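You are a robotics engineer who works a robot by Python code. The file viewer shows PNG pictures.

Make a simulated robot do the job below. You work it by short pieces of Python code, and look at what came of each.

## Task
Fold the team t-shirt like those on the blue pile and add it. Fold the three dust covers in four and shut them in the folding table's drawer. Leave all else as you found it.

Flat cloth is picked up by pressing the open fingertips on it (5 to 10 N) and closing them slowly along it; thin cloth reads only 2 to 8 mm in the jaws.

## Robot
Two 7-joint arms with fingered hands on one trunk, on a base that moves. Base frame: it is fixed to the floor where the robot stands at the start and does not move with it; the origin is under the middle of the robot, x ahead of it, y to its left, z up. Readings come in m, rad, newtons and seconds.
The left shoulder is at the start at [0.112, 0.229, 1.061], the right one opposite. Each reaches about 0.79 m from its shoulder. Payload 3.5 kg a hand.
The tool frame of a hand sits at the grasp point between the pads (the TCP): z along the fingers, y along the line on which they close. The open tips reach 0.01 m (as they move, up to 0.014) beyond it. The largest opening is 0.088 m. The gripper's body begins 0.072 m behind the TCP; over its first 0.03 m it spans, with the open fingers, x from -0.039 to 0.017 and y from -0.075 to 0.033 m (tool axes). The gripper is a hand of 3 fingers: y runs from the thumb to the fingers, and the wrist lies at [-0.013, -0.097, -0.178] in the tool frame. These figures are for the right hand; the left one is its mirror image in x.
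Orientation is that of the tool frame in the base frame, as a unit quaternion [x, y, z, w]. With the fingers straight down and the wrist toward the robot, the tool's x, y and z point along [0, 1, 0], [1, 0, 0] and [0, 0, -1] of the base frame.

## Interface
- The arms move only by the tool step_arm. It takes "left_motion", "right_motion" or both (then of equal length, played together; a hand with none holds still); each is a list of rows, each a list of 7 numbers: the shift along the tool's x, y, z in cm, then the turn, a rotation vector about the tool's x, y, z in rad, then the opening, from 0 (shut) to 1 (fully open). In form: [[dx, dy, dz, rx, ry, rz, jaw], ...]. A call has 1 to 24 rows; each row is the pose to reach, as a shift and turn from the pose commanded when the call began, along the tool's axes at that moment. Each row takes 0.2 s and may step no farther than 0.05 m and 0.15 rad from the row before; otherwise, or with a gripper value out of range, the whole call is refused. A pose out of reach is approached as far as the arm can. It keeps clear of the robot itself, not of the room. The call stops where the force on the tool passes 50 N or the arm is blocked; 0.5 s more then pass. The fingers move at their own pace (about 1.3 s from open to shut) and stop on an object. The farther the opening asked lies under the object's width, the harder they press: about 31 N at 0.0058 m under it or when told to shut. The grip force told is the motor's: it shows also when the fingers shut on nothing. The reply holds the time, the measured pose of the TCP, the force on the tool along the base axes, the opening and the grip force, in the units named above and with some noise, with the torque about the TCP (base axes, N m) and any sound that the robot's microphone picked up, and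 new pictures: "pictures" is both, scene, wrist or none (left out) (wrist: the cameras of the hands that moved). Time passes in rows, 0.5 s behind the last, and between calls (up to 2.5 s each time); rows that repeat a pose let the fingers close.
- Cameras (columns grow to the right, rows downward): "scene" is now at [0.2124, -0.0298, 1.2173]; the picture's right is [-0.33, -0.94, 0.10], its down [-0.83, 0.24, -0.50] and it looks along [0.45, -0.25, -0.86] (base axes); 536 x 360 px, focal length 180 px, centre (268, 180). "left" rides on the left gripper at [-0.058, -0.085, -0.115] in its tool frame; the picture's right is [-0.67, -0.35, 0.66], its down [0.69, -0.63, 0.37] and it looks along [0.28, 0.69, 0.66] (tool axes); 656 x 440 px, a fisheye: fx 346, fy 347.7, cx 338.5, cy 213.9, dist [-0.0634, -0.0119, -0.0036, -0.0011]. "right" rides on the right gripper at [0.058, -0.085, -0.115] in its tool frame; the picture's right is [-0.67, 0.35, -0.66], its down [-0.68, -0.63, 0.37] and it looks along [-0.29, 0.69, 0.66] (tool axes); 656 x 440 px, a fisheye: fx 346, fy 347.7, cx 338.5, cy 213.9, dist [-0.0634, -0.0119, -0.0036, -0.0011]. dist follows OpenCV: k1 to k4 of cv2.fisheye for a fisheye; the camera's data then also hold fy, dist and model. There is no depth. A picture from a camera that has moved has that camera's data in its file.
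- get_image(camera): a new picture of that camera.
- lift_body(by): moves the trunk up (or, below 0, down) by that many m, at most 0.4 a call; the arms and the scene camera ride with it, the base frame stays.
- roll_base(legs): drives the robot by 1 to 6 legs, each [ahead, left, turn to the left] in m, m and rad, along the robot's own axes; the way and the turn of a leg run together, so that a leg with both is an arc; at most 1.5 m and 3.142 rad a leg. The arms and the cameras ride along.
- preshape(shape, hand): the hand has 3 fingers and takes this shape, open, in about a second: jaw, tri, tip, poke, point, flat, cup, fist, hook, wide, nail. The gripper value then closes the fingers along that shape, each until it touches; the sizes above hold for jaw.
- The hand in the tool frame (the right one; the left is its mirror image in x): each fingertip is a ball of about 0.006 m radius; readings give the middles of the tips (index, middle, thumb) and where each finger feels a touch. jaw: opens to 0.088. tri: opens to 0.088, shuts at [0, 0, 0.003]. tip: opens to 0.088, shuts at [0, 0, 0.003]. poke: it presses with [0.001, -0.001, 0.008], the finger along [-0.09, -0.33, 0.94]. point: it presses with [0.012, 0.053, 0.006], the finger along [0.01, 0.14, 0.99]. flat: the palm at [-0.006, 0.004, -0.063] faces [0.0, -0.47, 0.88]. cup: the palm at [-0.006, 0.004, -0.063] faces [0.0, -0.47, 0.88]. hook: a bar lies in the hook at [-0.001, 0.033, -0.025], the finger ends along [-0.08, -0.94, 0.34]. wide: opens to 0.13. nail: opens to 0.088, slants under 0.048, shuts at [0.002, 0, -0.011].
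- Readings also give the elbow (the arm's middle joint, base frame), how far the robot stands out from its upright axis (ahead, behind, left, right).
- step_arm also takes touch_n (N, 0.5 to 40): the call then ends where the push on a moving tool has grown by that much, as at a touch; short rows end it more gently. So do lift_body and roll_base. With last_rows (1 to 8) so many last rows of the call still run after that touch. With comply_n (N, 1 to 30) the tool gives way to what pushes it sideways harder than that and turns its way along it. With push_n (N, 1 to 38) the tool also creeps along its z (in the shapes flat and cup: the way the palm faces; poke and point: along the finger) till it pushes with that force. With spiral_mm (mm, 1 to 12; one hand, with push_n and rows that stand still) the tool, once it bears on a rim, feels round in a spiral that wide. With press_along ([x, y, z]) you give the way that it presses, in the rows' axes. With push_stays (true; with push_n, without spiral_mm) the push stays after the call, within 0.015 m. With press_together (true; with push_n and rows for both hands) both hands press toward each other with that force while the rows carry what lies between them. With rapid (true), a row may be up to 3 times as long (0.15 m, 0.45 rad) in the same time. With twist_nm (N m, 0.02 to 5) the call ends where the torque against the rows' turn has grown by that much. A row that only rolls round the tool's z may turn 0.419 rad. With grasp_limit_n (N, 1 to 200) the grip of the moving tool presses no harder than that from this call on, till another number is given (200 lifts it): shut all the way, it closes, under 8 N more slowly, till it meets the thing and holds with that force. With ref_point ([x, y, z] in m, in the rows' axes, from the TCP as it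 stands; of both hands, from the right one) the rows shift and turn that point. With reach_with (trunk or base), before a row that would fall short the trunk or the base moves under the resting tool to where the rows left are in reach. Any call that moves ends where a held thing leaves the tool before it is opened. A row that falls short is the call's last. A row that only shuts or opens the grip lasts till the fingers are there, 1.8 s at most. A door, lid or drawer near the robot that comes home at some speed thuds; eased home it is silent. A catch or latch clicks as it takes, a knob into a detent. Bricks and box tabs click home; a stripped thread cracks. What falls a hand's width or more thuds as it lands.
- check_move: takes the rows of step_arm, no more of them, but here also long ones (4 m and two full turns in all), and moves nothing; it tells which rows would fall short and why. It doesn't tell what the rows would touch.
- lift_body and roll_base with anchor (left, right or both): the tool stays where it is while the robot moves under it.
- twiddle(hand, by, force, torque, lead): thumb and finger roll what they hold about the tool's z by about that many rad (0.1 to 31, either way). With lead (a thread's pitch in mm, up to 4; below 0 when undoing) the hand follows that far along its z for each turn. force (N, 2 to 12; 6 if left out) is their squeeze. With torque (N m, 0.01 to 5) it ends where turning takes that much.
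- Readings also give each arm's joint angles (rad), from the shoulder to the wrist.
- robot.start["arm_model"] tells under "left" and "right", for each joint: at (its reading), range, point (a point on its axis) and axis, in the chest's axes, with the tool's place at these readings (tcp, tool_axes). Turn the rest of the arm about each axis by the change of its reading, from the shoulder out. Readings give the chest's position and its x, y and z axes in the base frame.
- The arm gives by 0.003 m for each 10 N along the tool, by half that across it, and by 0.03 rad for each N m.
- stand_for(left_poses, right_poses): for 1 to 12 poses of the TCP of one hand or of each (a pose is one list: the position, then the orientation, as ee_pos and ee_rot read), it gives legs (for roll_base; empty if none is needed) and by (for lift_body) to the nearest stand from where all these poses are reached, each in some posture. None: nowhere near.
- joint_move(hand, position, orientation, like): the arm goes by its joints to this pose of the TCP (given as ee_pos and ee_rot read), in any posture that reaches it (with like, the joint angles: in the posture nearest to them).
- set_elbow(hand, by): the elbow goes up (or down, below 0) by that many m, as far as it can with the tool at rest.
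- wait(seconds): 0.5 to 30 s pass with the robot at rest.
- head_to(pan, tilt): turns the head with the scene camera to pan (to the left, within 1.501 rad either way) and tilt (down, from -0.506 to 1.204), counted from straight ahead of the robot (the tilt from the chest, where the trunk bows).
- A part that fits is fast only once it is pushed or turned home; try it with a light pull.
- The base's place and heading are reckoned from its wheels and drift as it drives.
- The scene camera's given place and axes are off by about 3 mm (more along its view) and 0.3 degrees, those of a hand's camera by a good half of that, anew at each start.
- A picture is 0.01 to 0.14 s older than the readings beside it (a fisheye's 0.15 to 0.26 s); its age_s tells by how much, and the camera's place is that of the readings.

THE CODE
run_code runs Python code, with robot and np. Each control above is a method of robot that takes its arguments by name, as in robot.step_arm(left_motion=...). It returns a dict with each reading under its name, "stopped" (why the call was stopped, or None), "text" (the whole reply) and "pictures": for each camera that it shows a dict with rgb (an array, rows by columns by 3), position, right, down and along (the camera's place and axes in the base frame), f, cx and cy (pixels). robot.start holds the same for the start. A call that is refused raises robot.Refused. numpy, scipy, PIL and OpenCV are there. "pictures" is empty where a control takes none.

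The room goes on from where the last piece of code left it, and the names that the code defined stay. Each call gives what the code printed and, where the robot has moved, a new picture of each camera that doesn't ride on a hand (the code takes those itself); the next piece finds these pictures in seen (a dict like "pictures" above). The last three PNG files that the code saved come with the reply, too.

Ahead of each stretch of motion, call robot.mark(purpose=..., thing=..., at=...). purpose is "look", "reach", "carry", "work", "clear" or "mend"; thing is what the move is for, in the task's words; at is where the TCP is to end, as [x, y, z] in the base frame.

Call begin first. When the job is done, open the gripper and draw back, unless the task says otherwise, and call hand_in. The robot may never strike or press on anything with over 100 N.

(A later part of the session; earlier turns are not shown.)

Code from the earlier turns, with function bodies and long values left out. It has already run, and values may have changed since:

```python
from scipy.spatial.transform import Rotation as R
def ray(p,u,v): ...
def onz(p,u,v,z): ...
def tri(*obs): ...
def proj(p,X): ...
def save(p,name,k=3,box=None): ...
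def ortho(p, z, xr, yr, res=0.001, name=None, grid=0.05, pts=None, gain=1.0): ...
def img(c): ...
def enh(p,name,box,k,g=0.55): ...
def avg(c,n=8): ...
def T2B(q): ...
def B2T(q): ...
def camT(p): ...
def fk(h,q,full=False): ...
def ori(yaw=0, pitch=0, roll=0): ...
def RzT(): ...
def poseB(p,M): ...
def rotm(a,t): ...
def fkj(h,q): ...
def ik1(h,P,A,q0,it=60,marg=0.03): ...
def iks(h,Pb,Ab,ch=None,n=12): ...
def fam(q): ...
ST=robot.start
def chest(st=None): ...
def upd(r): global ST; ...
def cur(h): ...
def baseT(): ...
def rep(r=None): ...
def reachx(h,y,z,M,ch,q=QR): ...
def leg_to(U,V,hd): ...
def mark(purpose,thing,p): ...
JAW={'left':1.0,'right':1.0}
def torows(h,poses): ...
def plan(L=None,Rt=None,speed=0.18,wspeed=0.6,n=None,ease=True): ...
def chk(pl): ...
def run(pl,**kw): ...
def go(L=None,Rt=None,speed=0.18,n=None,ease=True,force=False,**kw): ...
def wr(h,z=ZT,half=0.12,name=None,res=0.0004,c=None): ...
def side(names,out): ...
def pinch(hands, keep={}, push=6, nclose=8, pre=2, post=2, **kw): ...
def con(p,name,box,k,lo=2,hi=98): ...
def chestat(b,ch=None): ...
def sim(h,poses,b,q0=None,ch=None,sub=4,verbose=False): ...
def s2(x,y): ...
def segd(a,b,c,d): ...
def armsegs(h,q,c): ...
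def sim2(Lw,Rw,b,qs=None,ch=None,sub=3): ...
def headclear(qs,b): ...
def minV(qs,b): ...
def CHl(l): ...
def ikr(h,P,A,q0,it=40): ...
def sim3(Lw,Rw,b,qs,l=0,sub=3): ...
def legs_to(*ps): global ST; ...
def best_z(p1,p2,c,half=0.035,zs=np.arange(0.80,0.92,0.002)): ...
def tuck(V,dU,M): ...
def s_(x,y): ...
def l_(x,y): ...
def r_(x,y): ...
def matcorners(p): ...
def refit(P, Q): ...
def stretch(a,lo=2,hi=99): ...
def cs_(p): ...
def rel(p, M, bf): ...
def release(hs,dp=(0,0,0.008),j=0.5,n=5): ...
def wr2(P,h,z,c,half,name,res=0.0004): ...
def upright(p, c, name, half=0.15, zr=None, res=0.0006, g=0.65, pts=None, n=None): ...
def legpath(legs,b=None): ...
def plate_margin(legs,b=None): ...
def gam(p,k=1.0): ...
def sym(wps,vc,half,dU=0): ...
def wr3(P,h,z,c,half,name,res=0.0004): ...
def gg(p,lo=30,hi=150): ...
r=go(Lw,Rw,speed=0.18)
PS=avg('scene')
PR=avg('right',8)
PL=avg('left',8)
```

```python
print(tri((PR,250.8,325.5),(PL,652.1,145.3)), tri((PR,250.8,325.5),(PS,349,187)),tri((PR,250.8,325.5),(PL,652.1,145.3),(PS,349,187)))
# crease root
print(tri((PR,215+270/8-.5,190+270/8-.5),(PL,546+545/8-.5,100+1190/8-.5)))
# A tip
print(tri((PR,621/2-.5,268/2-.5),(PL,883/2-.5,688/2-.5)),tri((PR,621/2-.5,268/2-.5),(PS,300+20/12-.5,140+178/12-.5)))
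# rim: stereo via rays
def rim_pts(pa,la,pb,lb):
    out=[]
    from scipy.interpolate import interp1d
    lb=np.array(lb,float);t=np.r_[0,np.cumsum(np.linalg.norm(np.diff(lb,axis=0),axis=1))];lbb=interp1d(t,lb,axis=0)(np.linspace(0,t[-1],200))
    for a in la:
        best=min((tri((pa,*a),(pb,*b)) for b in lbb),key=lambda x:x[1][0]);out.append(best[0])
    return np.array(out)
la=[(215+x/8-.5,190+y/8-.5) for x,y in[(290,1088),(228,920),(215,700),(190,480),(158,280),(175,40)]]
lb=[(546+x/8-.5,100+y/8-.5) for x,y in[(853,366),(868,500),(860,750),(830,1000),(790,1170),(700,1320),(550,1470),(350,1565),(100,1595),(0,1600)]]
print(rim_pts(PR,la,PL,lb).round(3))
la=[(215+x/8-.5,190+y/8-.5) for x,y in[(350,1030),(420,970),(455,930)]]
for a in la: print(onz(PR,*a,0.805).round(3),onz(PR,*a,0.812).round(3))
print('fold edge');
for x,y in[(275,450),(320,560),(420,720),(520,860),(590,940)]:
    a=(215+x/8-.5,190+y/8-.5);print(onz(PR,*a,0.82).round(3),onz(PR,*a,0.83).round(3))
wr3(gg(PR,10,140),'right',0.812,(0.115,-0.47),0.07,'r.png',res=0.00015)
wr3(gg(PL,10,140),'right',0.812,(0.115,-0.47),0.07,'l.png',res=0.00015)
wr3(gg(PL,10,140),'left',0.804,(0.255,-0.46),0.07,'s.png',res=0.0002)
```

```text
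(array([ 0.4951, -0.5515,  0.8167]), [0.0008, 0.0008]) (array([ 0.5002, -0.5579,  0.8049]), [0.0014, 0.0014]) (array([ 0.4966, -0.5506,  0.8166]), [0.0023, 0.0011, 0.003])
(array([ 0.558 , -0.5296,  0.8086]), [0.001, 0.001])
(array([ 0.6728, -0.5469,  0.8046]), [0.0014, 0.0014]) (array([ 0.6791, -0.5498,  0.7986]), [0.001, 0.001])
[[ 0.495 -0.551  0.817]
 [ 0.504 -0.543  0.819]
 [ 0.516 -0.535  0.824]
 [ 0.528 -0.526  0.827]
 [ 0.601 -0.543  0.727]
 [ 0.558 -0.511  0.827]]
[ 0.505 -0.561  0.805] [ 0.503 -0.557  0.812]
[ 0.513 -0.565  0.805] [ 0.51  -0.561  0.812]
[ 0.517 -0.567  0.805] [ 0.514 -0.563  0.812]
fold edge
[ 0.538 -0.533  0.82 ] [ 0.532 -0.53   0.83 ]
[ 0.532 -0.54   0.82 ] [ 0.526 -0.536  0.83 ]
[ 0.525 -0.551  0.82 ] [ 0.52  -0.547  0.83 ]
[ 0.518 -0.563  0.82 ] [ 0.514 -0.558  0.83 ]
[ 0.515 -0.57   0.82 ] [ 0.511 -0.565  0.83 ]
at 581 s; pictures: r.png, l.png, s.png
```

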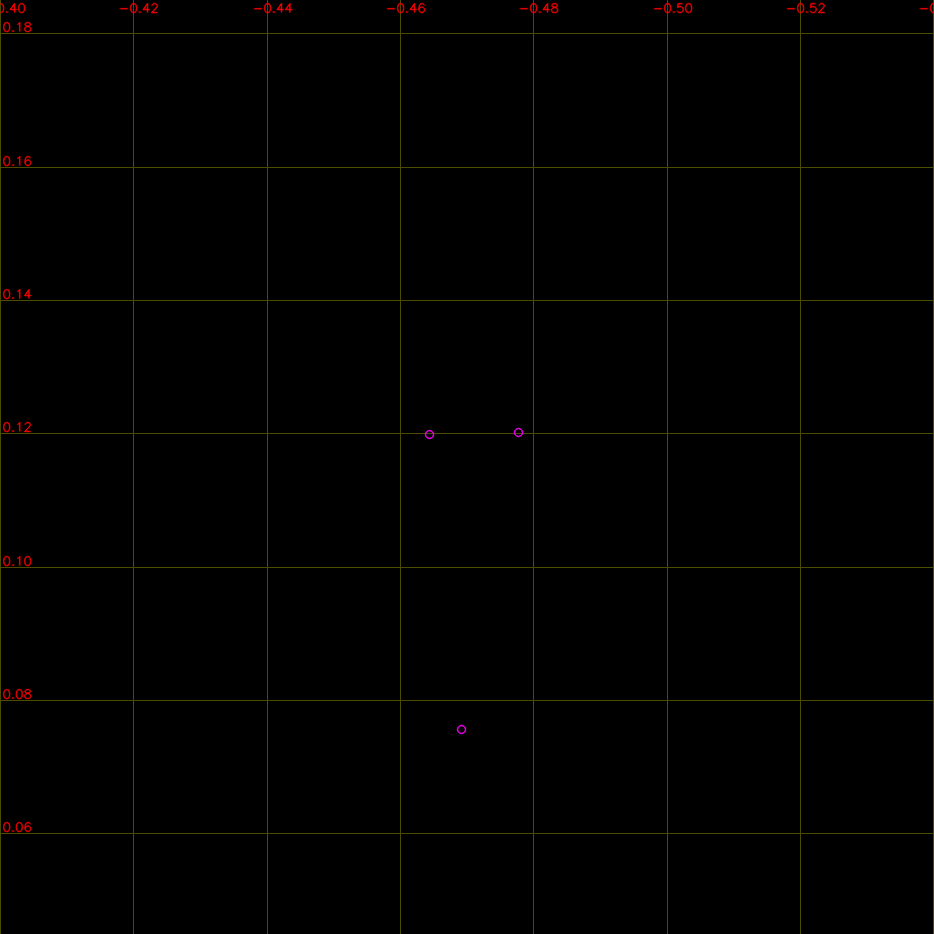

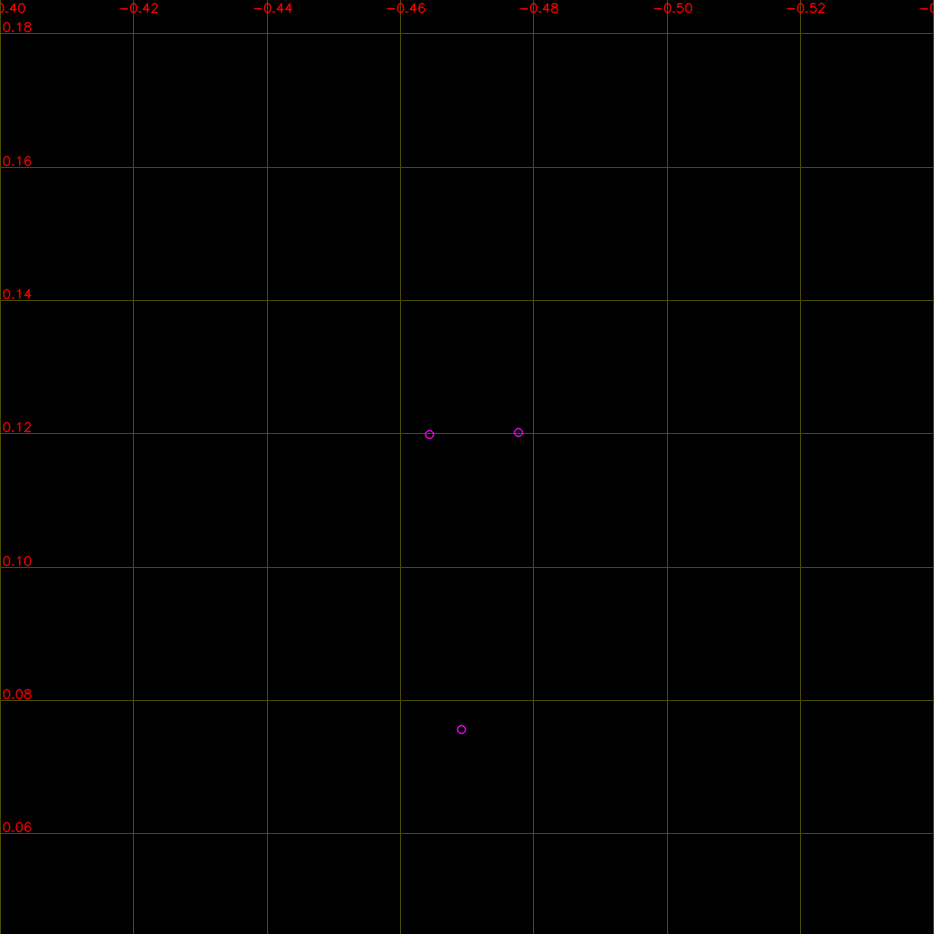

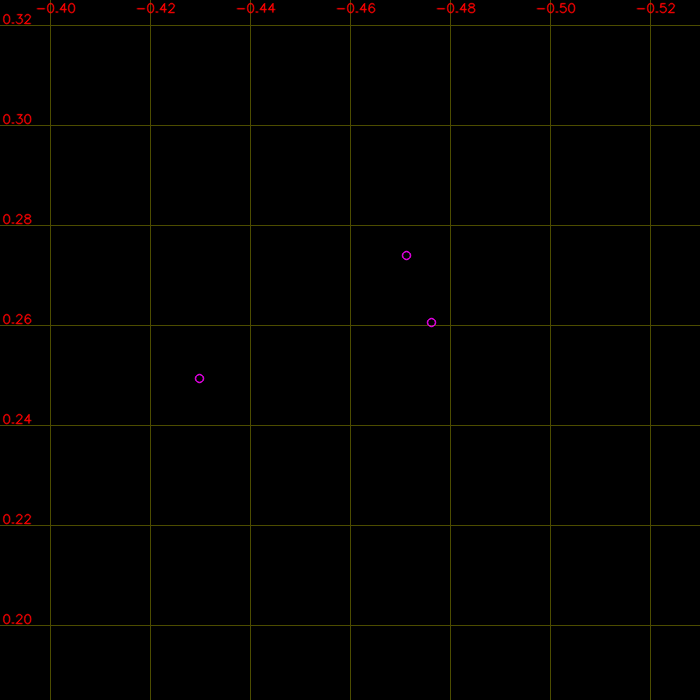

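```python
PR=camT(PR);PL=camT(PL);PS=camT(PS)
def shot(c,n=6): return camT(avg(c,n))
print(tri((PR,250.8,325.5),(PL,652.1,145.3),(PS,349,187)))
print(tri((PR,215+270/8-.5,190+270/8-.5),(PL,546+545/8-.5,100+1190/8-.5)))
print(tri((PR,621/2-.5,268/2-.5),(PL,883/2-.5,688/2-.5)))
la=[(215+x/8-.5,190+y/8-.5) for x,y in[(290,1088),(228,920),(215,700),(190,480),(175,40)]]
print(rim_pts(PR,la,PL,lb).round(3))
for x,y in[(350,1030),(420,970),(455,930)]:
    a=(215+x/8-.5,190+y/8-.5);print(onz(PR,*a,0.805).round(3),onz(PR,*a,0.812).round(3))
print('fold edge');
for x,y in[(275,450),(320,560),(420,720),(520,860),(590,940)]:
    a=(215+x/8-.5,190+y/8-.5);print(onz(PR,*a,0.82).round(3),onz(PR,*a,0.83).round(3))
wr3(gg(PR,10,140),'right',0.817,(0.115,-0.47),0.07,'r.png',res=0.00015)
wr3(gg(PL,10,140),'right',0.817,(0.115,-0.47),0.07,'l.png',res=0.00015)
wr3(gg(PL,10,140),'left',0.804,(0.255,-0.46),0.07,'s.png',res=0.0002)
```

```text
(array([ 0.0844, -0.4704,  0.8166]), [0.0023, 0.0011, 0.003])
(array([ 0.1398, -0.4366,  0.8086]), [0.001, 0.001])
(array([ 0.2557, -0.4289,  0.8046]), [0.0014, 0.0014])
[[ 0.083 -0.472  0.817]
 [ 0.09  -0.461  0.819]
 [ 0.1   -0.451  0.824]
 [ 0.11  -0.44   0.827]
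 [ 0.136 -0.419  0.827]]
[ 0.095 -0.478  0.805] [ 0.092 -0.476  0.812]
[ 0.103 -0.481  0.805] [ 0.1   -0.478  0.812]
[ 0.108 -0.482  0.805] [ 0.104 -0.479  0.812]
fold edge
[ 0.121 -0.445  0.82 ] [ 0.114 -0.443  0.83 ]
[ 0.116 -0.452  0.82 ] [ 0.11 -0.45  0.83]
[ 0.112 -0.465  0.82 ] [ 0.106 -0.462  0.83 ]
[ 0.108 -0.477  0.82 ] [ 0.103 -0.474  0.83 ]
[ 0.107 -0.486  0.82 ] [ 0.102 -0.481  0.83 ]
at 581 s; pictures: r.png, l.png, s.png
```

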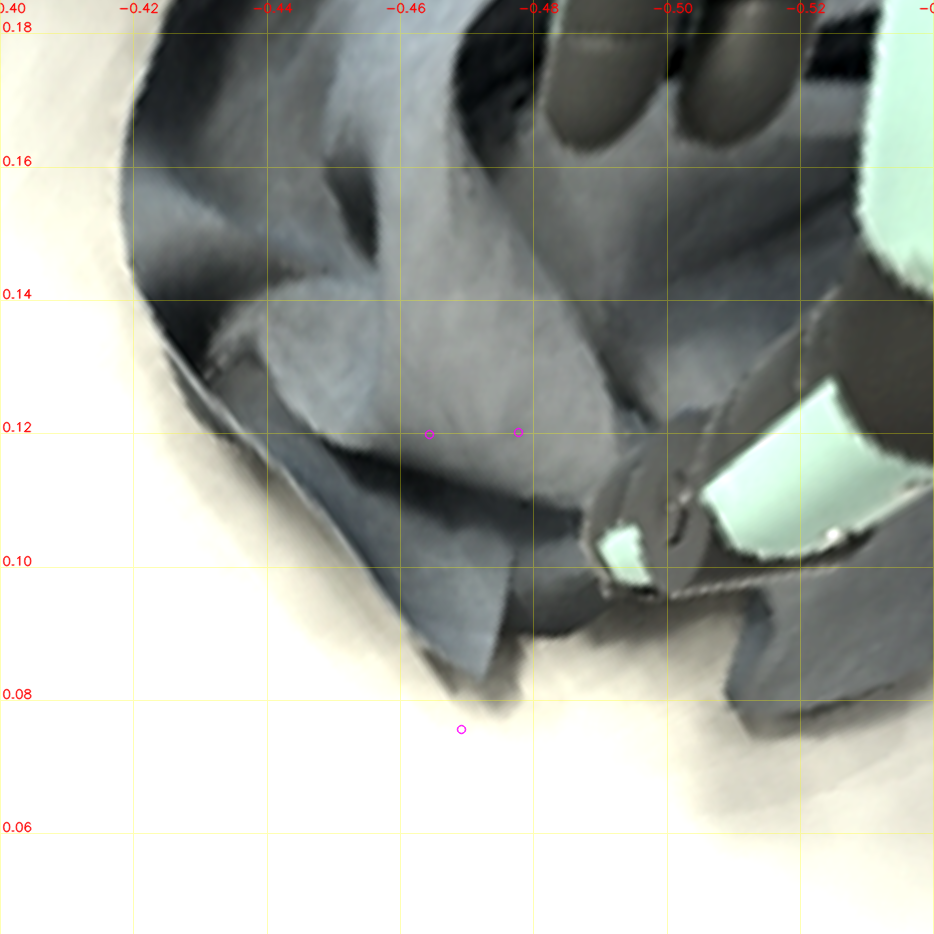

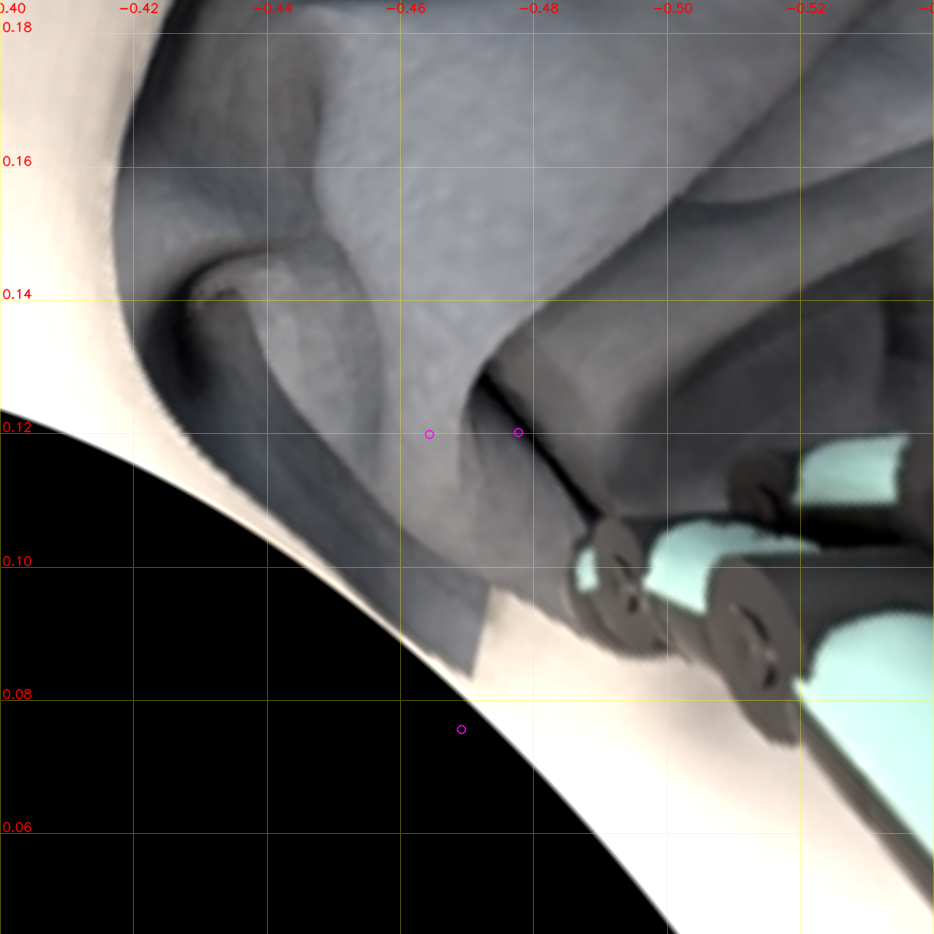

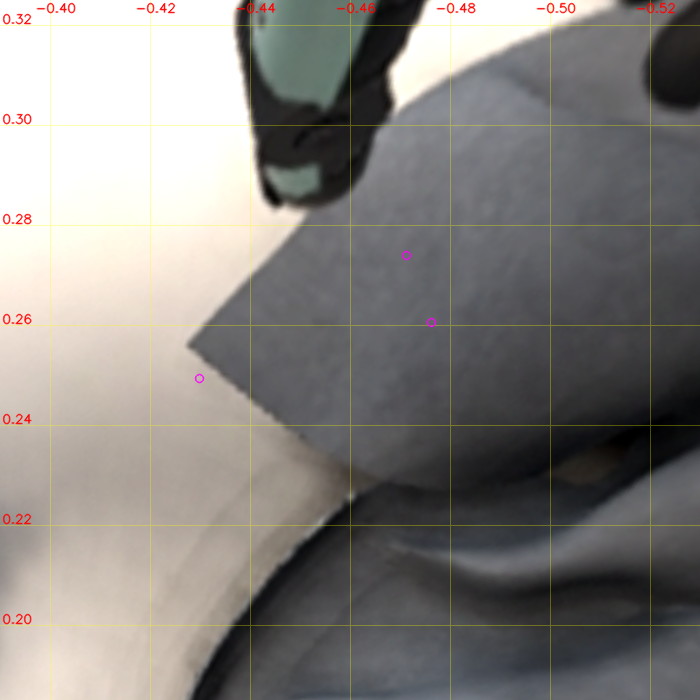

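```python
q0={h:np.array(ST[h+'_joint angles']) for h in('left','right')}
print(q0, ST['chest position'])
rim=np.array([0.096,-0.4565,0.822]);nin=np.array([np.cos(np.radians(-40)),np.sin(np.radians(-40)),0])
for yw,pt in[(-35,18),(-30,12),(-20,15),(-40,25),(-35,5)]:
    M=ori(yw,pt);p=rim-nin*0.002;p[2]=0.817
    Lw=[cur('left'),(np.array([0.2605,-0.4545,0.85]),ori(-78)),(np.array([0.2605,-0.4545,0.814]),ori(-80))]
    Rw=[cur('right'),(p+[-0.004,0.003,0.03],M),(p,M)]
    s,q=sim3(Lw,Rw,baseT(),q0,-0.01);print(yw,pt,s,q['right'].round(2))
    pl=plan([(a,b,0.4) for a,b in Lw[1:]],[(a,b,0.13) for a,b in Rw[1:]],speed=0.08);print(chk(pl))
```

```text
{'left': array([ 1.868,  0.248, -1.051,  0.85 ,  1.611, -1.274,  0.555]), 'right': array([ 1.227,  1.414, -0.71 ,  2.175,  1.642, -1.379,  1.061])} [0.2706, -0.1015, 1.0228]
-35 18 {'err': 0.0, 'clear': 0.058, 'el': 0.95, 'head': 0.217, 'minV': -0.68} [ 1.09  1.16 -0.93  2.4   0.99 -1.99  2.19]
every row is in reach
-30 12 {'err': 0.0, 'clear': 0.058, 'el': 0.97, 'head': 0.219, 'minV': -0.68} [ 1.16  1.24 -0.95  2.36  1.08 -1.79  2.04]
every row is in reach
-20 15 {'err': 0.0, 'clear': 0.058, 'el': 0.98, 'head': 0.219, 'minV': -0.68} [ 1.06  1.31 -0.89  2.38  0.92 -1.51  1.79]
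every row is in reach
-40 25 {'err': 0.0, 'clear': 0.058, 'el': 0.89, 'head': 0.214, 'minV': -0.68} [ 0.93  0.99 -0.82  2.4   0.84 -2.22  2.22]
every row is in reach
-35 5 {'err': 0.0, 'clear': 0.058, 'el': 0.98, 'head': 0.219, 'minV': -0.68} [ 1.3   1.23 -1.03  2.3   1.29 -1.85  2.13]
every row is in reach
at 581 s; pictures: scene
```

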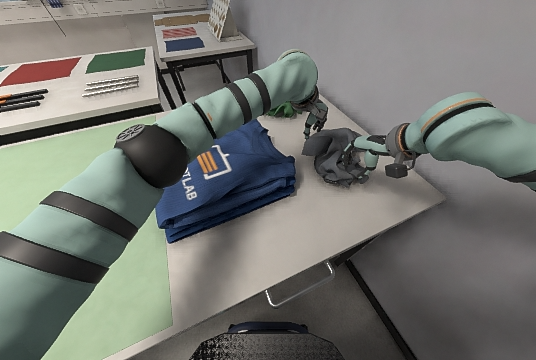

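```python
MD=ori(-28,14);pD=rim-nin*0.002;pD[2]=0.816
c=chestat(baseT(),CHl(-0.01))
for M in (cur('right')[1],MD):
    q,e,pts=ikr('right',c['A'].T@(pD-c['p']),c['A'].T@M,q0['right'],it=60);print([(c['A']@x+c['p']).round(3).tolist() for x in pts[2:6]])
mark('reach','grey dust cover',pD)
r=go([([0.2605,-0.4545,0.84],ori(-80),0.4)],[(pD+[-0.002,0.002,0.028],MD,0.15)],speed=0.08);rep(r)
PR=shot('right');PL=shot('left')
wr3(gg(PR,10,140),'right',0.82,(0.105,-0.46),0.05,'r.png',res=0.00015)
save(gg(PR,10,160),'s.png',2)
wr3(gg(PL,10,140),'left',0.804,(0.255,-0.46),0.07,'l.png',res=0.0002)
```

```text
Traceback (most recent call last):
  File "code185", line 5, in <module>
    q,e,pts=ikr('right',c['A'].T@(pD-c['p']),c['A'].T@M,q0['right'],it=60);print([(c['A']@x+c['p']).round(3).tolist() for x in pts[2:6]])
            ~~~^^^^^^^^^^^^^^^^^^^^^^^^^^^^^^^^^^^^^^^^^^^^^^^^^^^^^^^^^^^
  File "code52", line 6, in ikr
    m=MD[h];q=np.array(q0,float)
      ~~^^^
IndexError: only integers, slices (`:`), ellipsis (`...`), numpy.newaxis (`None`) and integer or boolean arrays are valid indices
at 581 s; pictures: none, as the robot has not moved
```

```python
M_D=MD
MD={}
for h in('left','right'):
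    a=robot.start['arm_model'][h];rg=np.array(a['range']);ax=np.array(a['axis']);ax/=np.linalg.norm(ax,axis=1)[:,None]
    MD[h]=dict(at=np.array(a['at']),lo=rg[:,0],hi=rg[:,1],pt=np.array(a['point']),ax=ax,tcp=np.array(a['tcp']),A=R.from_matrix(np.array(a['tool_axes']).T).as_matrix())
c=chestat(baseT(),CHl(-0.01))
for h in MD:
    p,A,pts,J=fkj(h,q0[h]);print((c['A']@p+c['p']).round(3),cur(h)[0].round(3),R.from_matrix((c['A']@A).T@cur(h)[1]).magnitude())
for M in (cur('right')[1],M_D):
    q,e,pts=ikr('right',c['A'].T@(pD-c['p']),c['A'].T@M,q0['right'],it=60);print([(c['A']@x+c['p']).round(3).tolist() for x in pts[2:6]])
print(B2T(ST['right_elbow']))
```

```text
[ 0.253 -0.453  0.892] [ 0.258 -0.453  0.879] 0.010769494562037258
[ 0.094 -0.467  0.886] [ 0.098 -0.469  0.876] 0.010828943976069148
[[-0.283, -0.409, 1.014], [-0.248, -0.618, 0.994], [-0.158, -0.585, 0.992], [-0.003, -0.468, 0.993]]
[[-0.278, -0.407, 1.004], [-0.231, -0.61, 0.962], [-0.152, -0.555, 0.958], [-0.033, -0.402, 0.965]]
[-0.252  -0.619   1.0203]
at 581 s; pictures: none, as the robot has not moved
```

```python
mark('reach','grey dust cover',pD)
r=go([([0.2605,-0.4545,0.84],ori(-80),0.4)],[(pD+[-0.002,0.002,0.028],M_D,0.15)],speed=0.08);rep(r)
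PR=shot('right');PL=shot('left')
wr3(gg(PR,10,140),'right',0.82,(0.105,-0.46),0.05,'r.png',res=0.00015)
save(gg(PR,10,160),'s.png',2)
wr3(gg(PL,10,140),'left',0.804,(0.255,-0.46),0.07,'l.png',res=0.0002)
```

```text
t 582.9 stopped: None | base [ -0.291  -0.053 -25.006]
  left [ 0.2563 -0.4544  0.8409] yaw -80 z [-0.  0. -1.] F [0.0, -0.3, 0.8] open 0.0347 grip 0.0 q [ 1.79  0.21 -1.    0.77  1.66 -1.22  0.27] el [ 0.15 -0.08  1.  ]
  right [ 0.0934 -0.4531  0.8448] yaw -28 z [ 0.21 -0.11 -0.97] F [0.2, -0.1, -0.5] open 0.0132 grip 0.0 q [ 1.18  1.28 -0.85  2.43  1.16 -1.83  2.02] el [-0.22 -0.61  0.98]
  >> left joints allow a turn about the tool's z of: [0.175, -1.222]
  >> right joints allow a turn about the tool's z of: [0.524, -5.585]
at 583 s; pictures: scene, r.png, s.png, l.png
```

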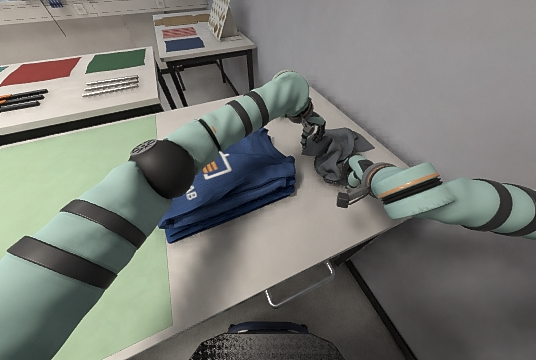

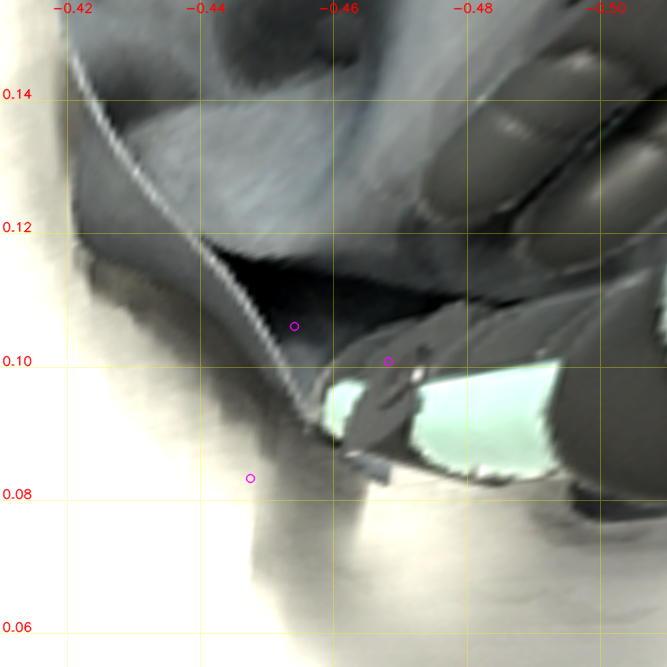

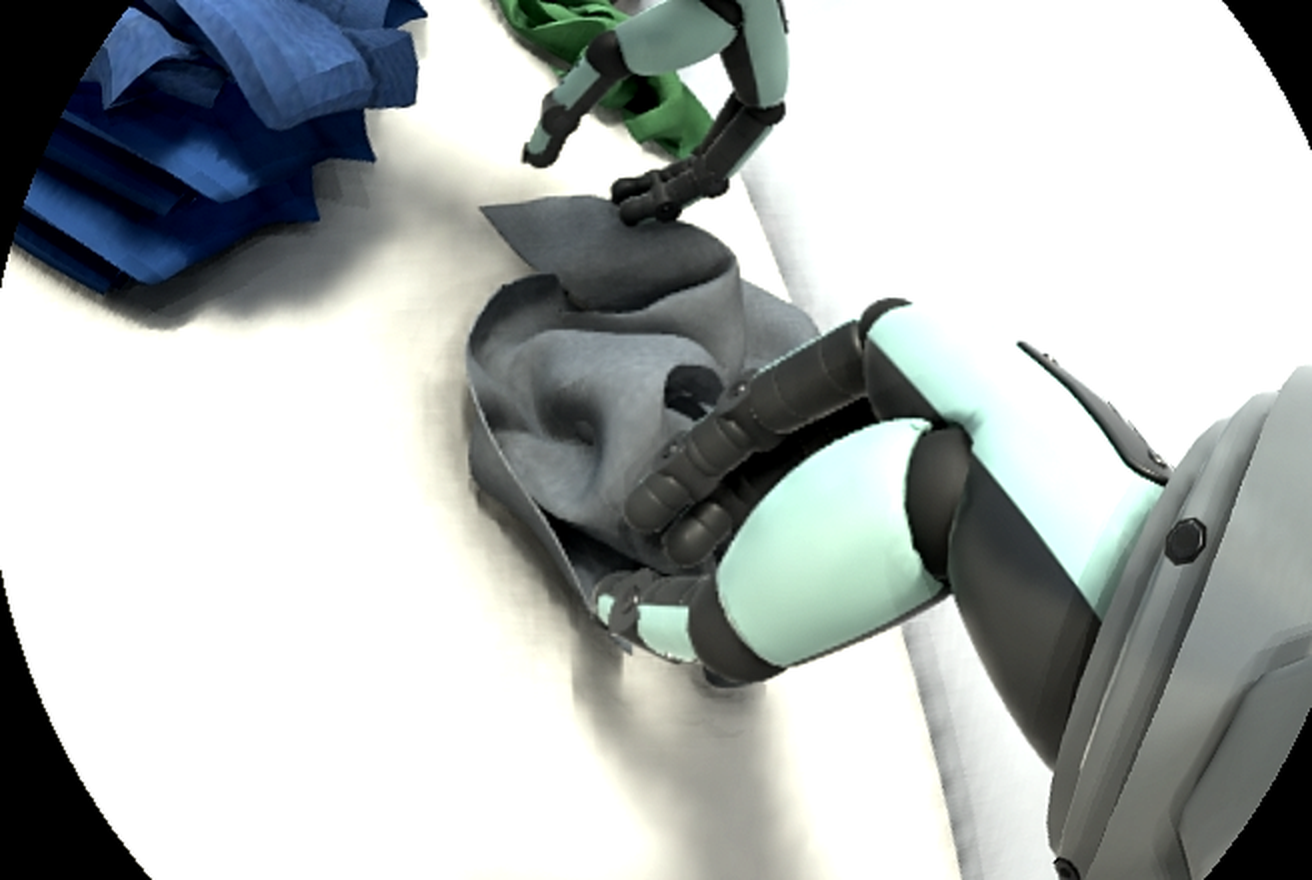

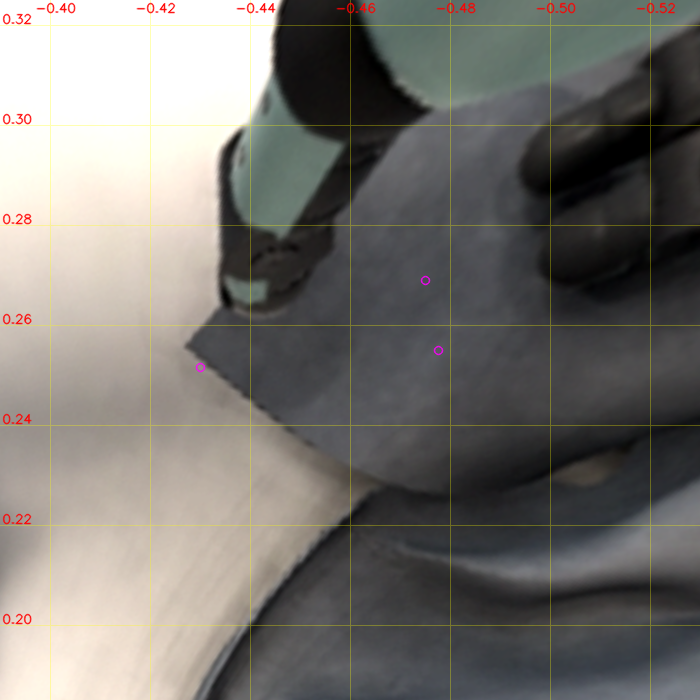

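```python
pD=np.array([0.0945,-0.457,0.8155])
r=go([([0.2635,-0.4535,0.814],ori(-74),0.4)],[(pD,M_D,0.15)],speed=0.05);rep(r)
PR=shot('right',3);save(gg(PR,10,160),'a.png',4,(200,180,420,360))
if not r['stopped']:
    r=pinch(['left','right'],{'right':0.6},push=6,nclose=7,pre=2);rep(r)
PR=shot('right',3);PL=shot('left',3)
save(gg(PR,10,160),'r.png',4,(200,180,420,360));save(gg(PL,10,160),'l.png',4,(250,180,470,380))
```

```text
t 584.1 stopped: None | base [ -0.291  -0.053 -25.006]
  left [ 0.2648 -0.4534  0.8138] yaw -74 z [ 0. -0. -1.] F [0.7, 0.7, 0.1] open 0.0347 grip 0.1 q [ 1.76  0.2  -1.04  0.78  1.55 -1.15  0.37] el [ 0.15 -0.08  0.99]
  right [ 0.0947 -0.4553  0.8149] yaw -28 z [ 0.21 -0.11 -0.97] F [0.1, 0.1, 1.9] open 0.0131 grip 0.1 q [ 1.1   1.25 -0.88  2.4   1.03 -1.78  1.99] el [-0.23 -0.61  0.96]
  >> right_touch: [-, -, [0.0031, -0.0169, 0.0095]]
  >> left joints allow a turn about the tool's z of: [0.349, -1.047]
  >> right joints allow a turn about the tool's z of: [0.524, -5.411]
t 589.6 stopped: None | base [ -0.291  -0.053 -25.006]
  left [ 0.2658 -0.4536  0.8091] yaw -74 z [ 0.01 -0.   -1.  ] F [1.1, 1.9, 5.6] open 0.0024 grip 31.5 q [ 1.75  0.19 -1.04  0.77  1.54 -1.13  0.35] el [ 0.15 -0.08  0.98]
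  right [ 0.0998 -0.4574  0.8086] yaw -28 z [ 0.22 -0.11 -0.97] F [0.8, -0.3, 1.8] open 0.0 grip 31.0 q [ 1.09  1.24 -0.89  2.37  0.99 -1.73  1.96] el [-0.23 -0.61  0.96]
  >> left joints allow a turn about the tool's z of: [0.349, -1.047]
  >> right joints allow a turn about the tool's z of: [0.524, -5.411]
at 594 s; pictures: scene, a.png, r.png, l.png
```

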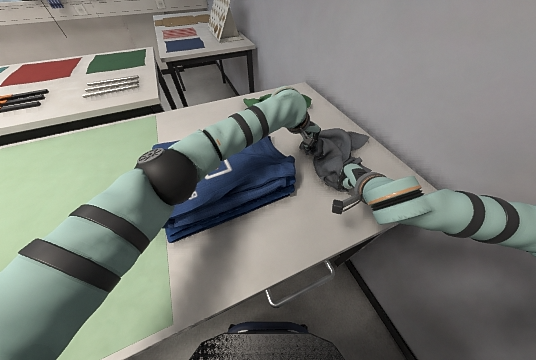

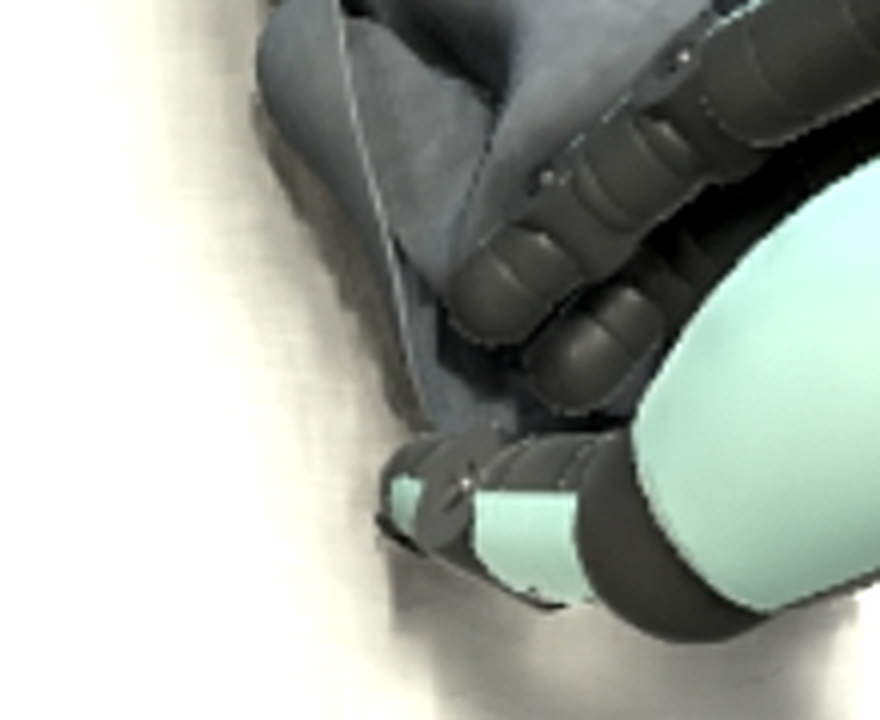

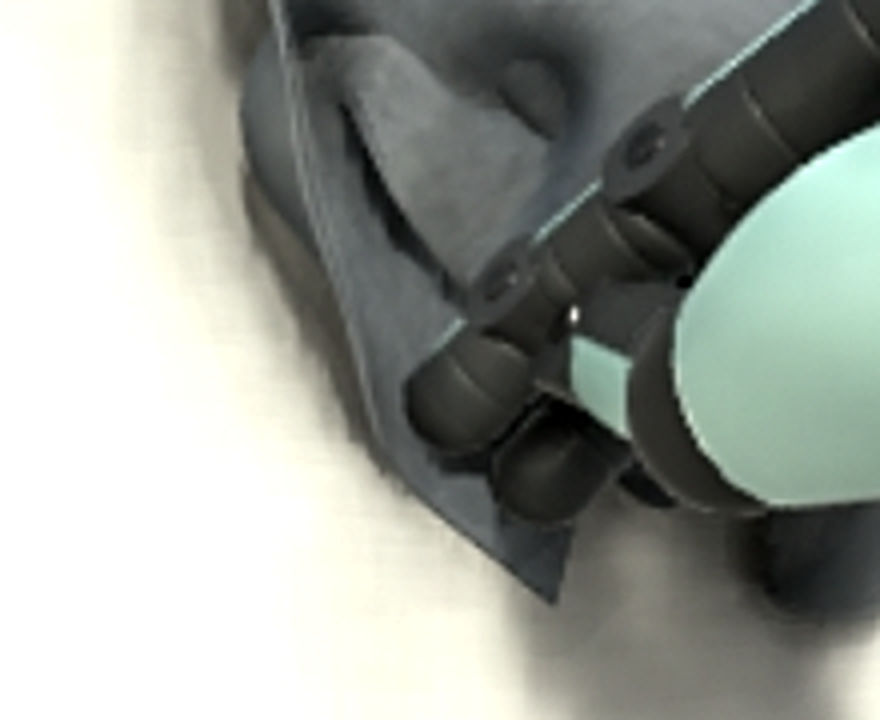

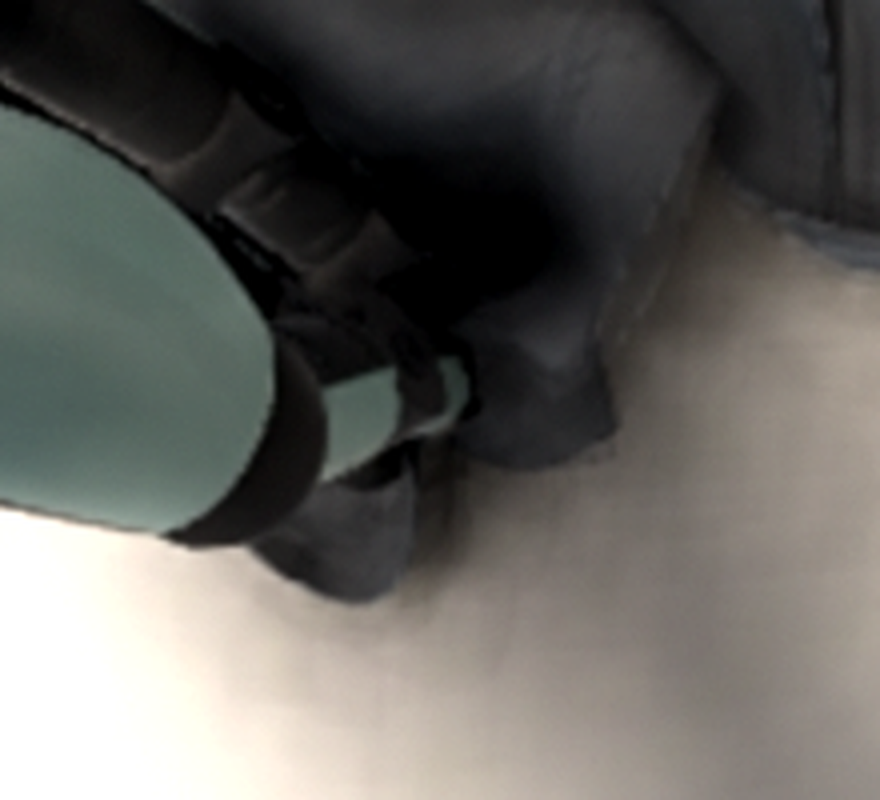

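```python
print(ST['right_fingertips'],ST['left_fingertips']);print([l for l in ST['text'].split('\n') if 'touch' in l])
PS=shot('scene');save(gg(PS,10,160),'s.png',10,(295,120,385,200))
wr3(gg(PR,10,140),'right',0.804,(0.105,-0.46),0.06,'r.png',res=0.00015)
save(gg(PL,10,160),'l.png',2)
```

```text
[[0.0051, -0.0037, 0.0014], [-0.0088, -0.0049, -0.0013], [-0.0021, 0.0117, -0.0035]] [[-0.0045, 0.0075, 0.0018], [0.0111, 0.0007, 0.0007], [-0.001, 0.0011, 0.0001]]
[]
at 595 s; pictures: s.png, r.png, l.png
```

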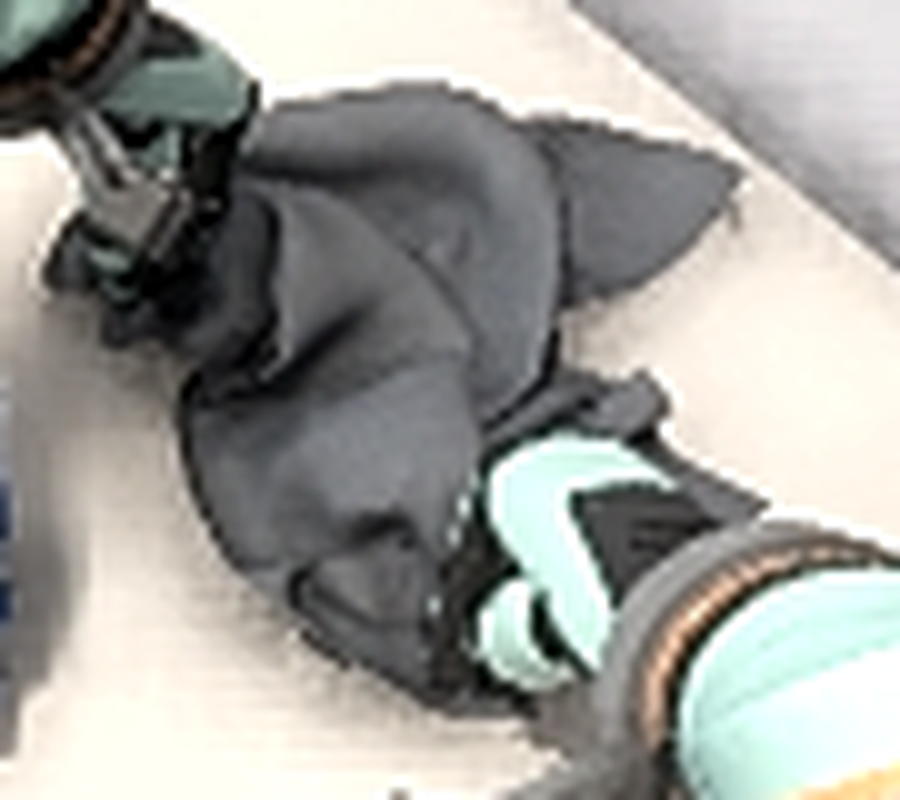

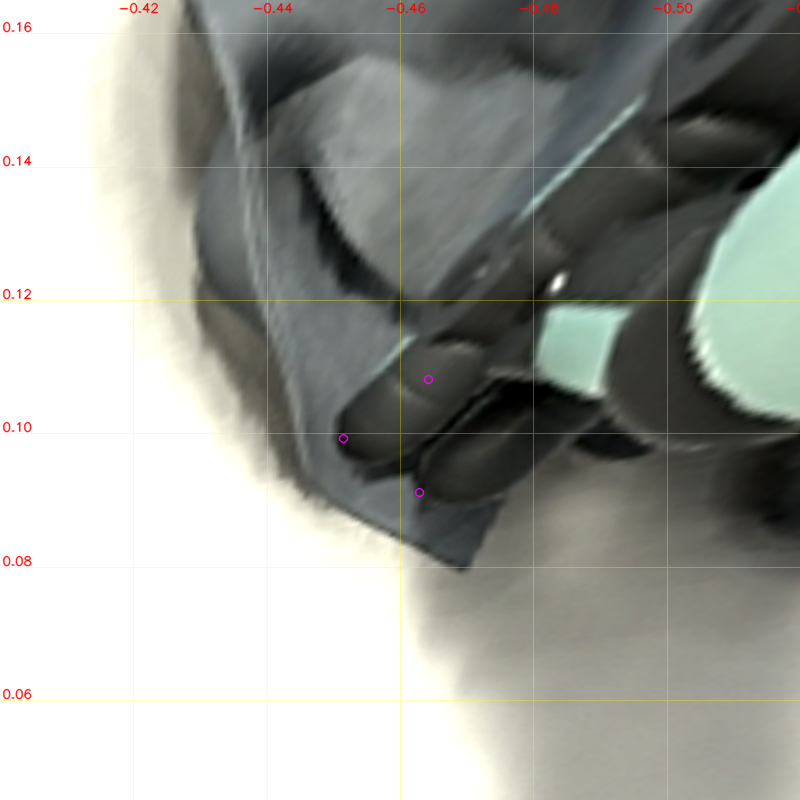

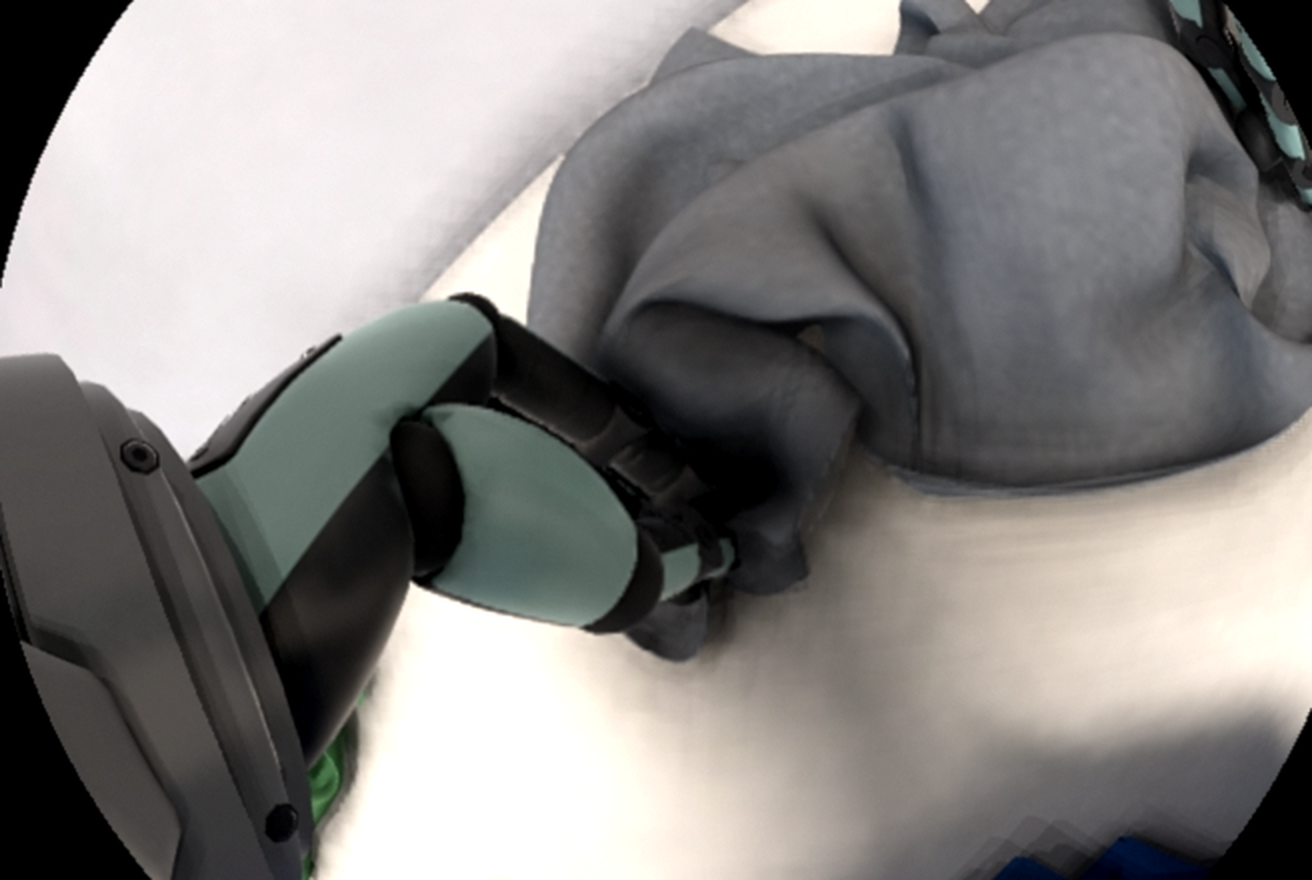

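```python
p0,M0=cur('right')
mark('mend','grey dust cover',p0+[-0.017,0.024,0])
pl={'right':[(p0+np.array([-0.017,0.024,0])*f,M0,0.0) for f in (0,0.15,0.35,0.55,0.75,0.9,1)]}
print(chk(pl))
r=run(pl,push_n=4);rep(r)
PR=shot('right',3);wr3(gg(PR,10,140),'right',0.804,(0.095,-0.45),0.07,'r.png',res=0.0002)
```

```text
every row is in reach
t 597.0 stopped: None | base [ -0.291  -0.053 -25.006]
  left [ 0.2638 -0.4555  0.81  ] yaw -74 z [ 0.   -0.01 -1.  ] F [0.0, -0.9, 9.2] open 0.0 grip 31.2 q [ 1.75  0.19 -1.04  0.77  1.54 -1.13  0.35] el [ 0.15 -0.08  0.98]
  right [ 0.0838 -0.4341  0.8082] yaw -28 z [ 0.22 -0.11 -0.97] F [0.3, -1.3, 7.2] open 0.0 grip 31.3 q [ 1.08  1.2  -0.9   2.46  1.02 -1.88  2.07] el [-0.23 -0.6   0.95]
  >> right joints allow a turn about the tool's z of: [0.524, -5.585]
at 599 s; pictures: scene, r.png
```

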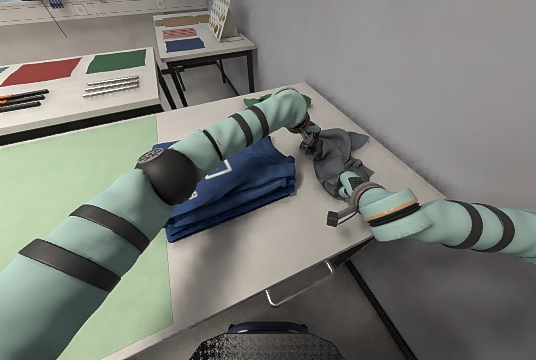

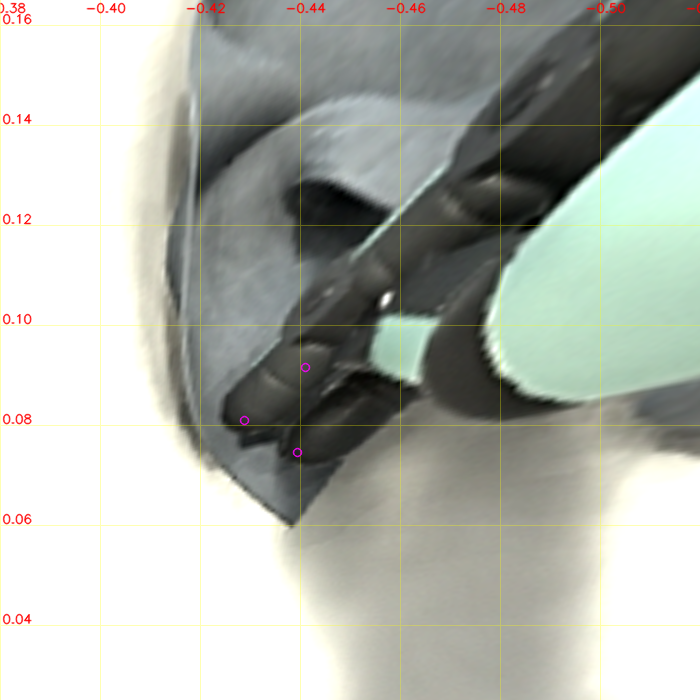

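```python
p0,M0=cur('right')
mark('mend','grey dust cover',[0.086,-0.437,0.84])
r=go(None,[(p0+[0,0,0.018],M0,0.0),(p0+[0,0,0.035],ori(-20,9),0.5),([0.086,-0.437,0.85],ori(-5,2),0.9),([0.086,-0.437,0.84],ori(0,0),0.4)],speed=0.05,n=12);rep(r);print(ST['right_fingertips'],ST['left_fingertips'])
PR=shot('right',3);wr3(gg(PR,10,140),'right',0.804,(0.095,-0.45),0.07,'r.png',res=0.0002);save(gg(PR,10,160),'s.png',2)
PL=shot('left',3);save(gg(PL,5,120),'l.png',4,(250,180,470,380))
```

```text
t 604.1 stopped: None | base [ -0.291  -0.053 -25.006]
  left [ 0.2638 -0.4556  0.81  ] yaw -74 z [ 0.   -0.01 -1.  ] F [-0.3, 0.4, 8.9] open 0.0 grip 30.9 q [ 1.75  0.2  -1.04  0.77  1.54 -1.13  0.35] el [ 0.15 -0.08  0.98]
  right [ 0.0867 -0.4368  0.8366] yaw -0 z [-0.  0. -1.] F [0.0, 0.6, 0.7] open 0.0137 grip 0.0 q [ 1.15  1.35 -0.74  2.27  1.48 -1.4   1.21] el [-0.24 -0.61  0.99]
  >> right joints allow a turn about the tool's z of: [1.047, -1.92]
[[0.0057, -0.0004, -0.0043], [-0.009, -0.0004, -0.0071], [-0.0013, 0.0086, -0.0063]] [[-0.0047, 0.0063, 0.0039], [0.0098, 0.0002, 0.0016], [-0.001, 0.0011, 0.0001]]
at 609 s; pictures: scene, r.png, s.png, l.png
```

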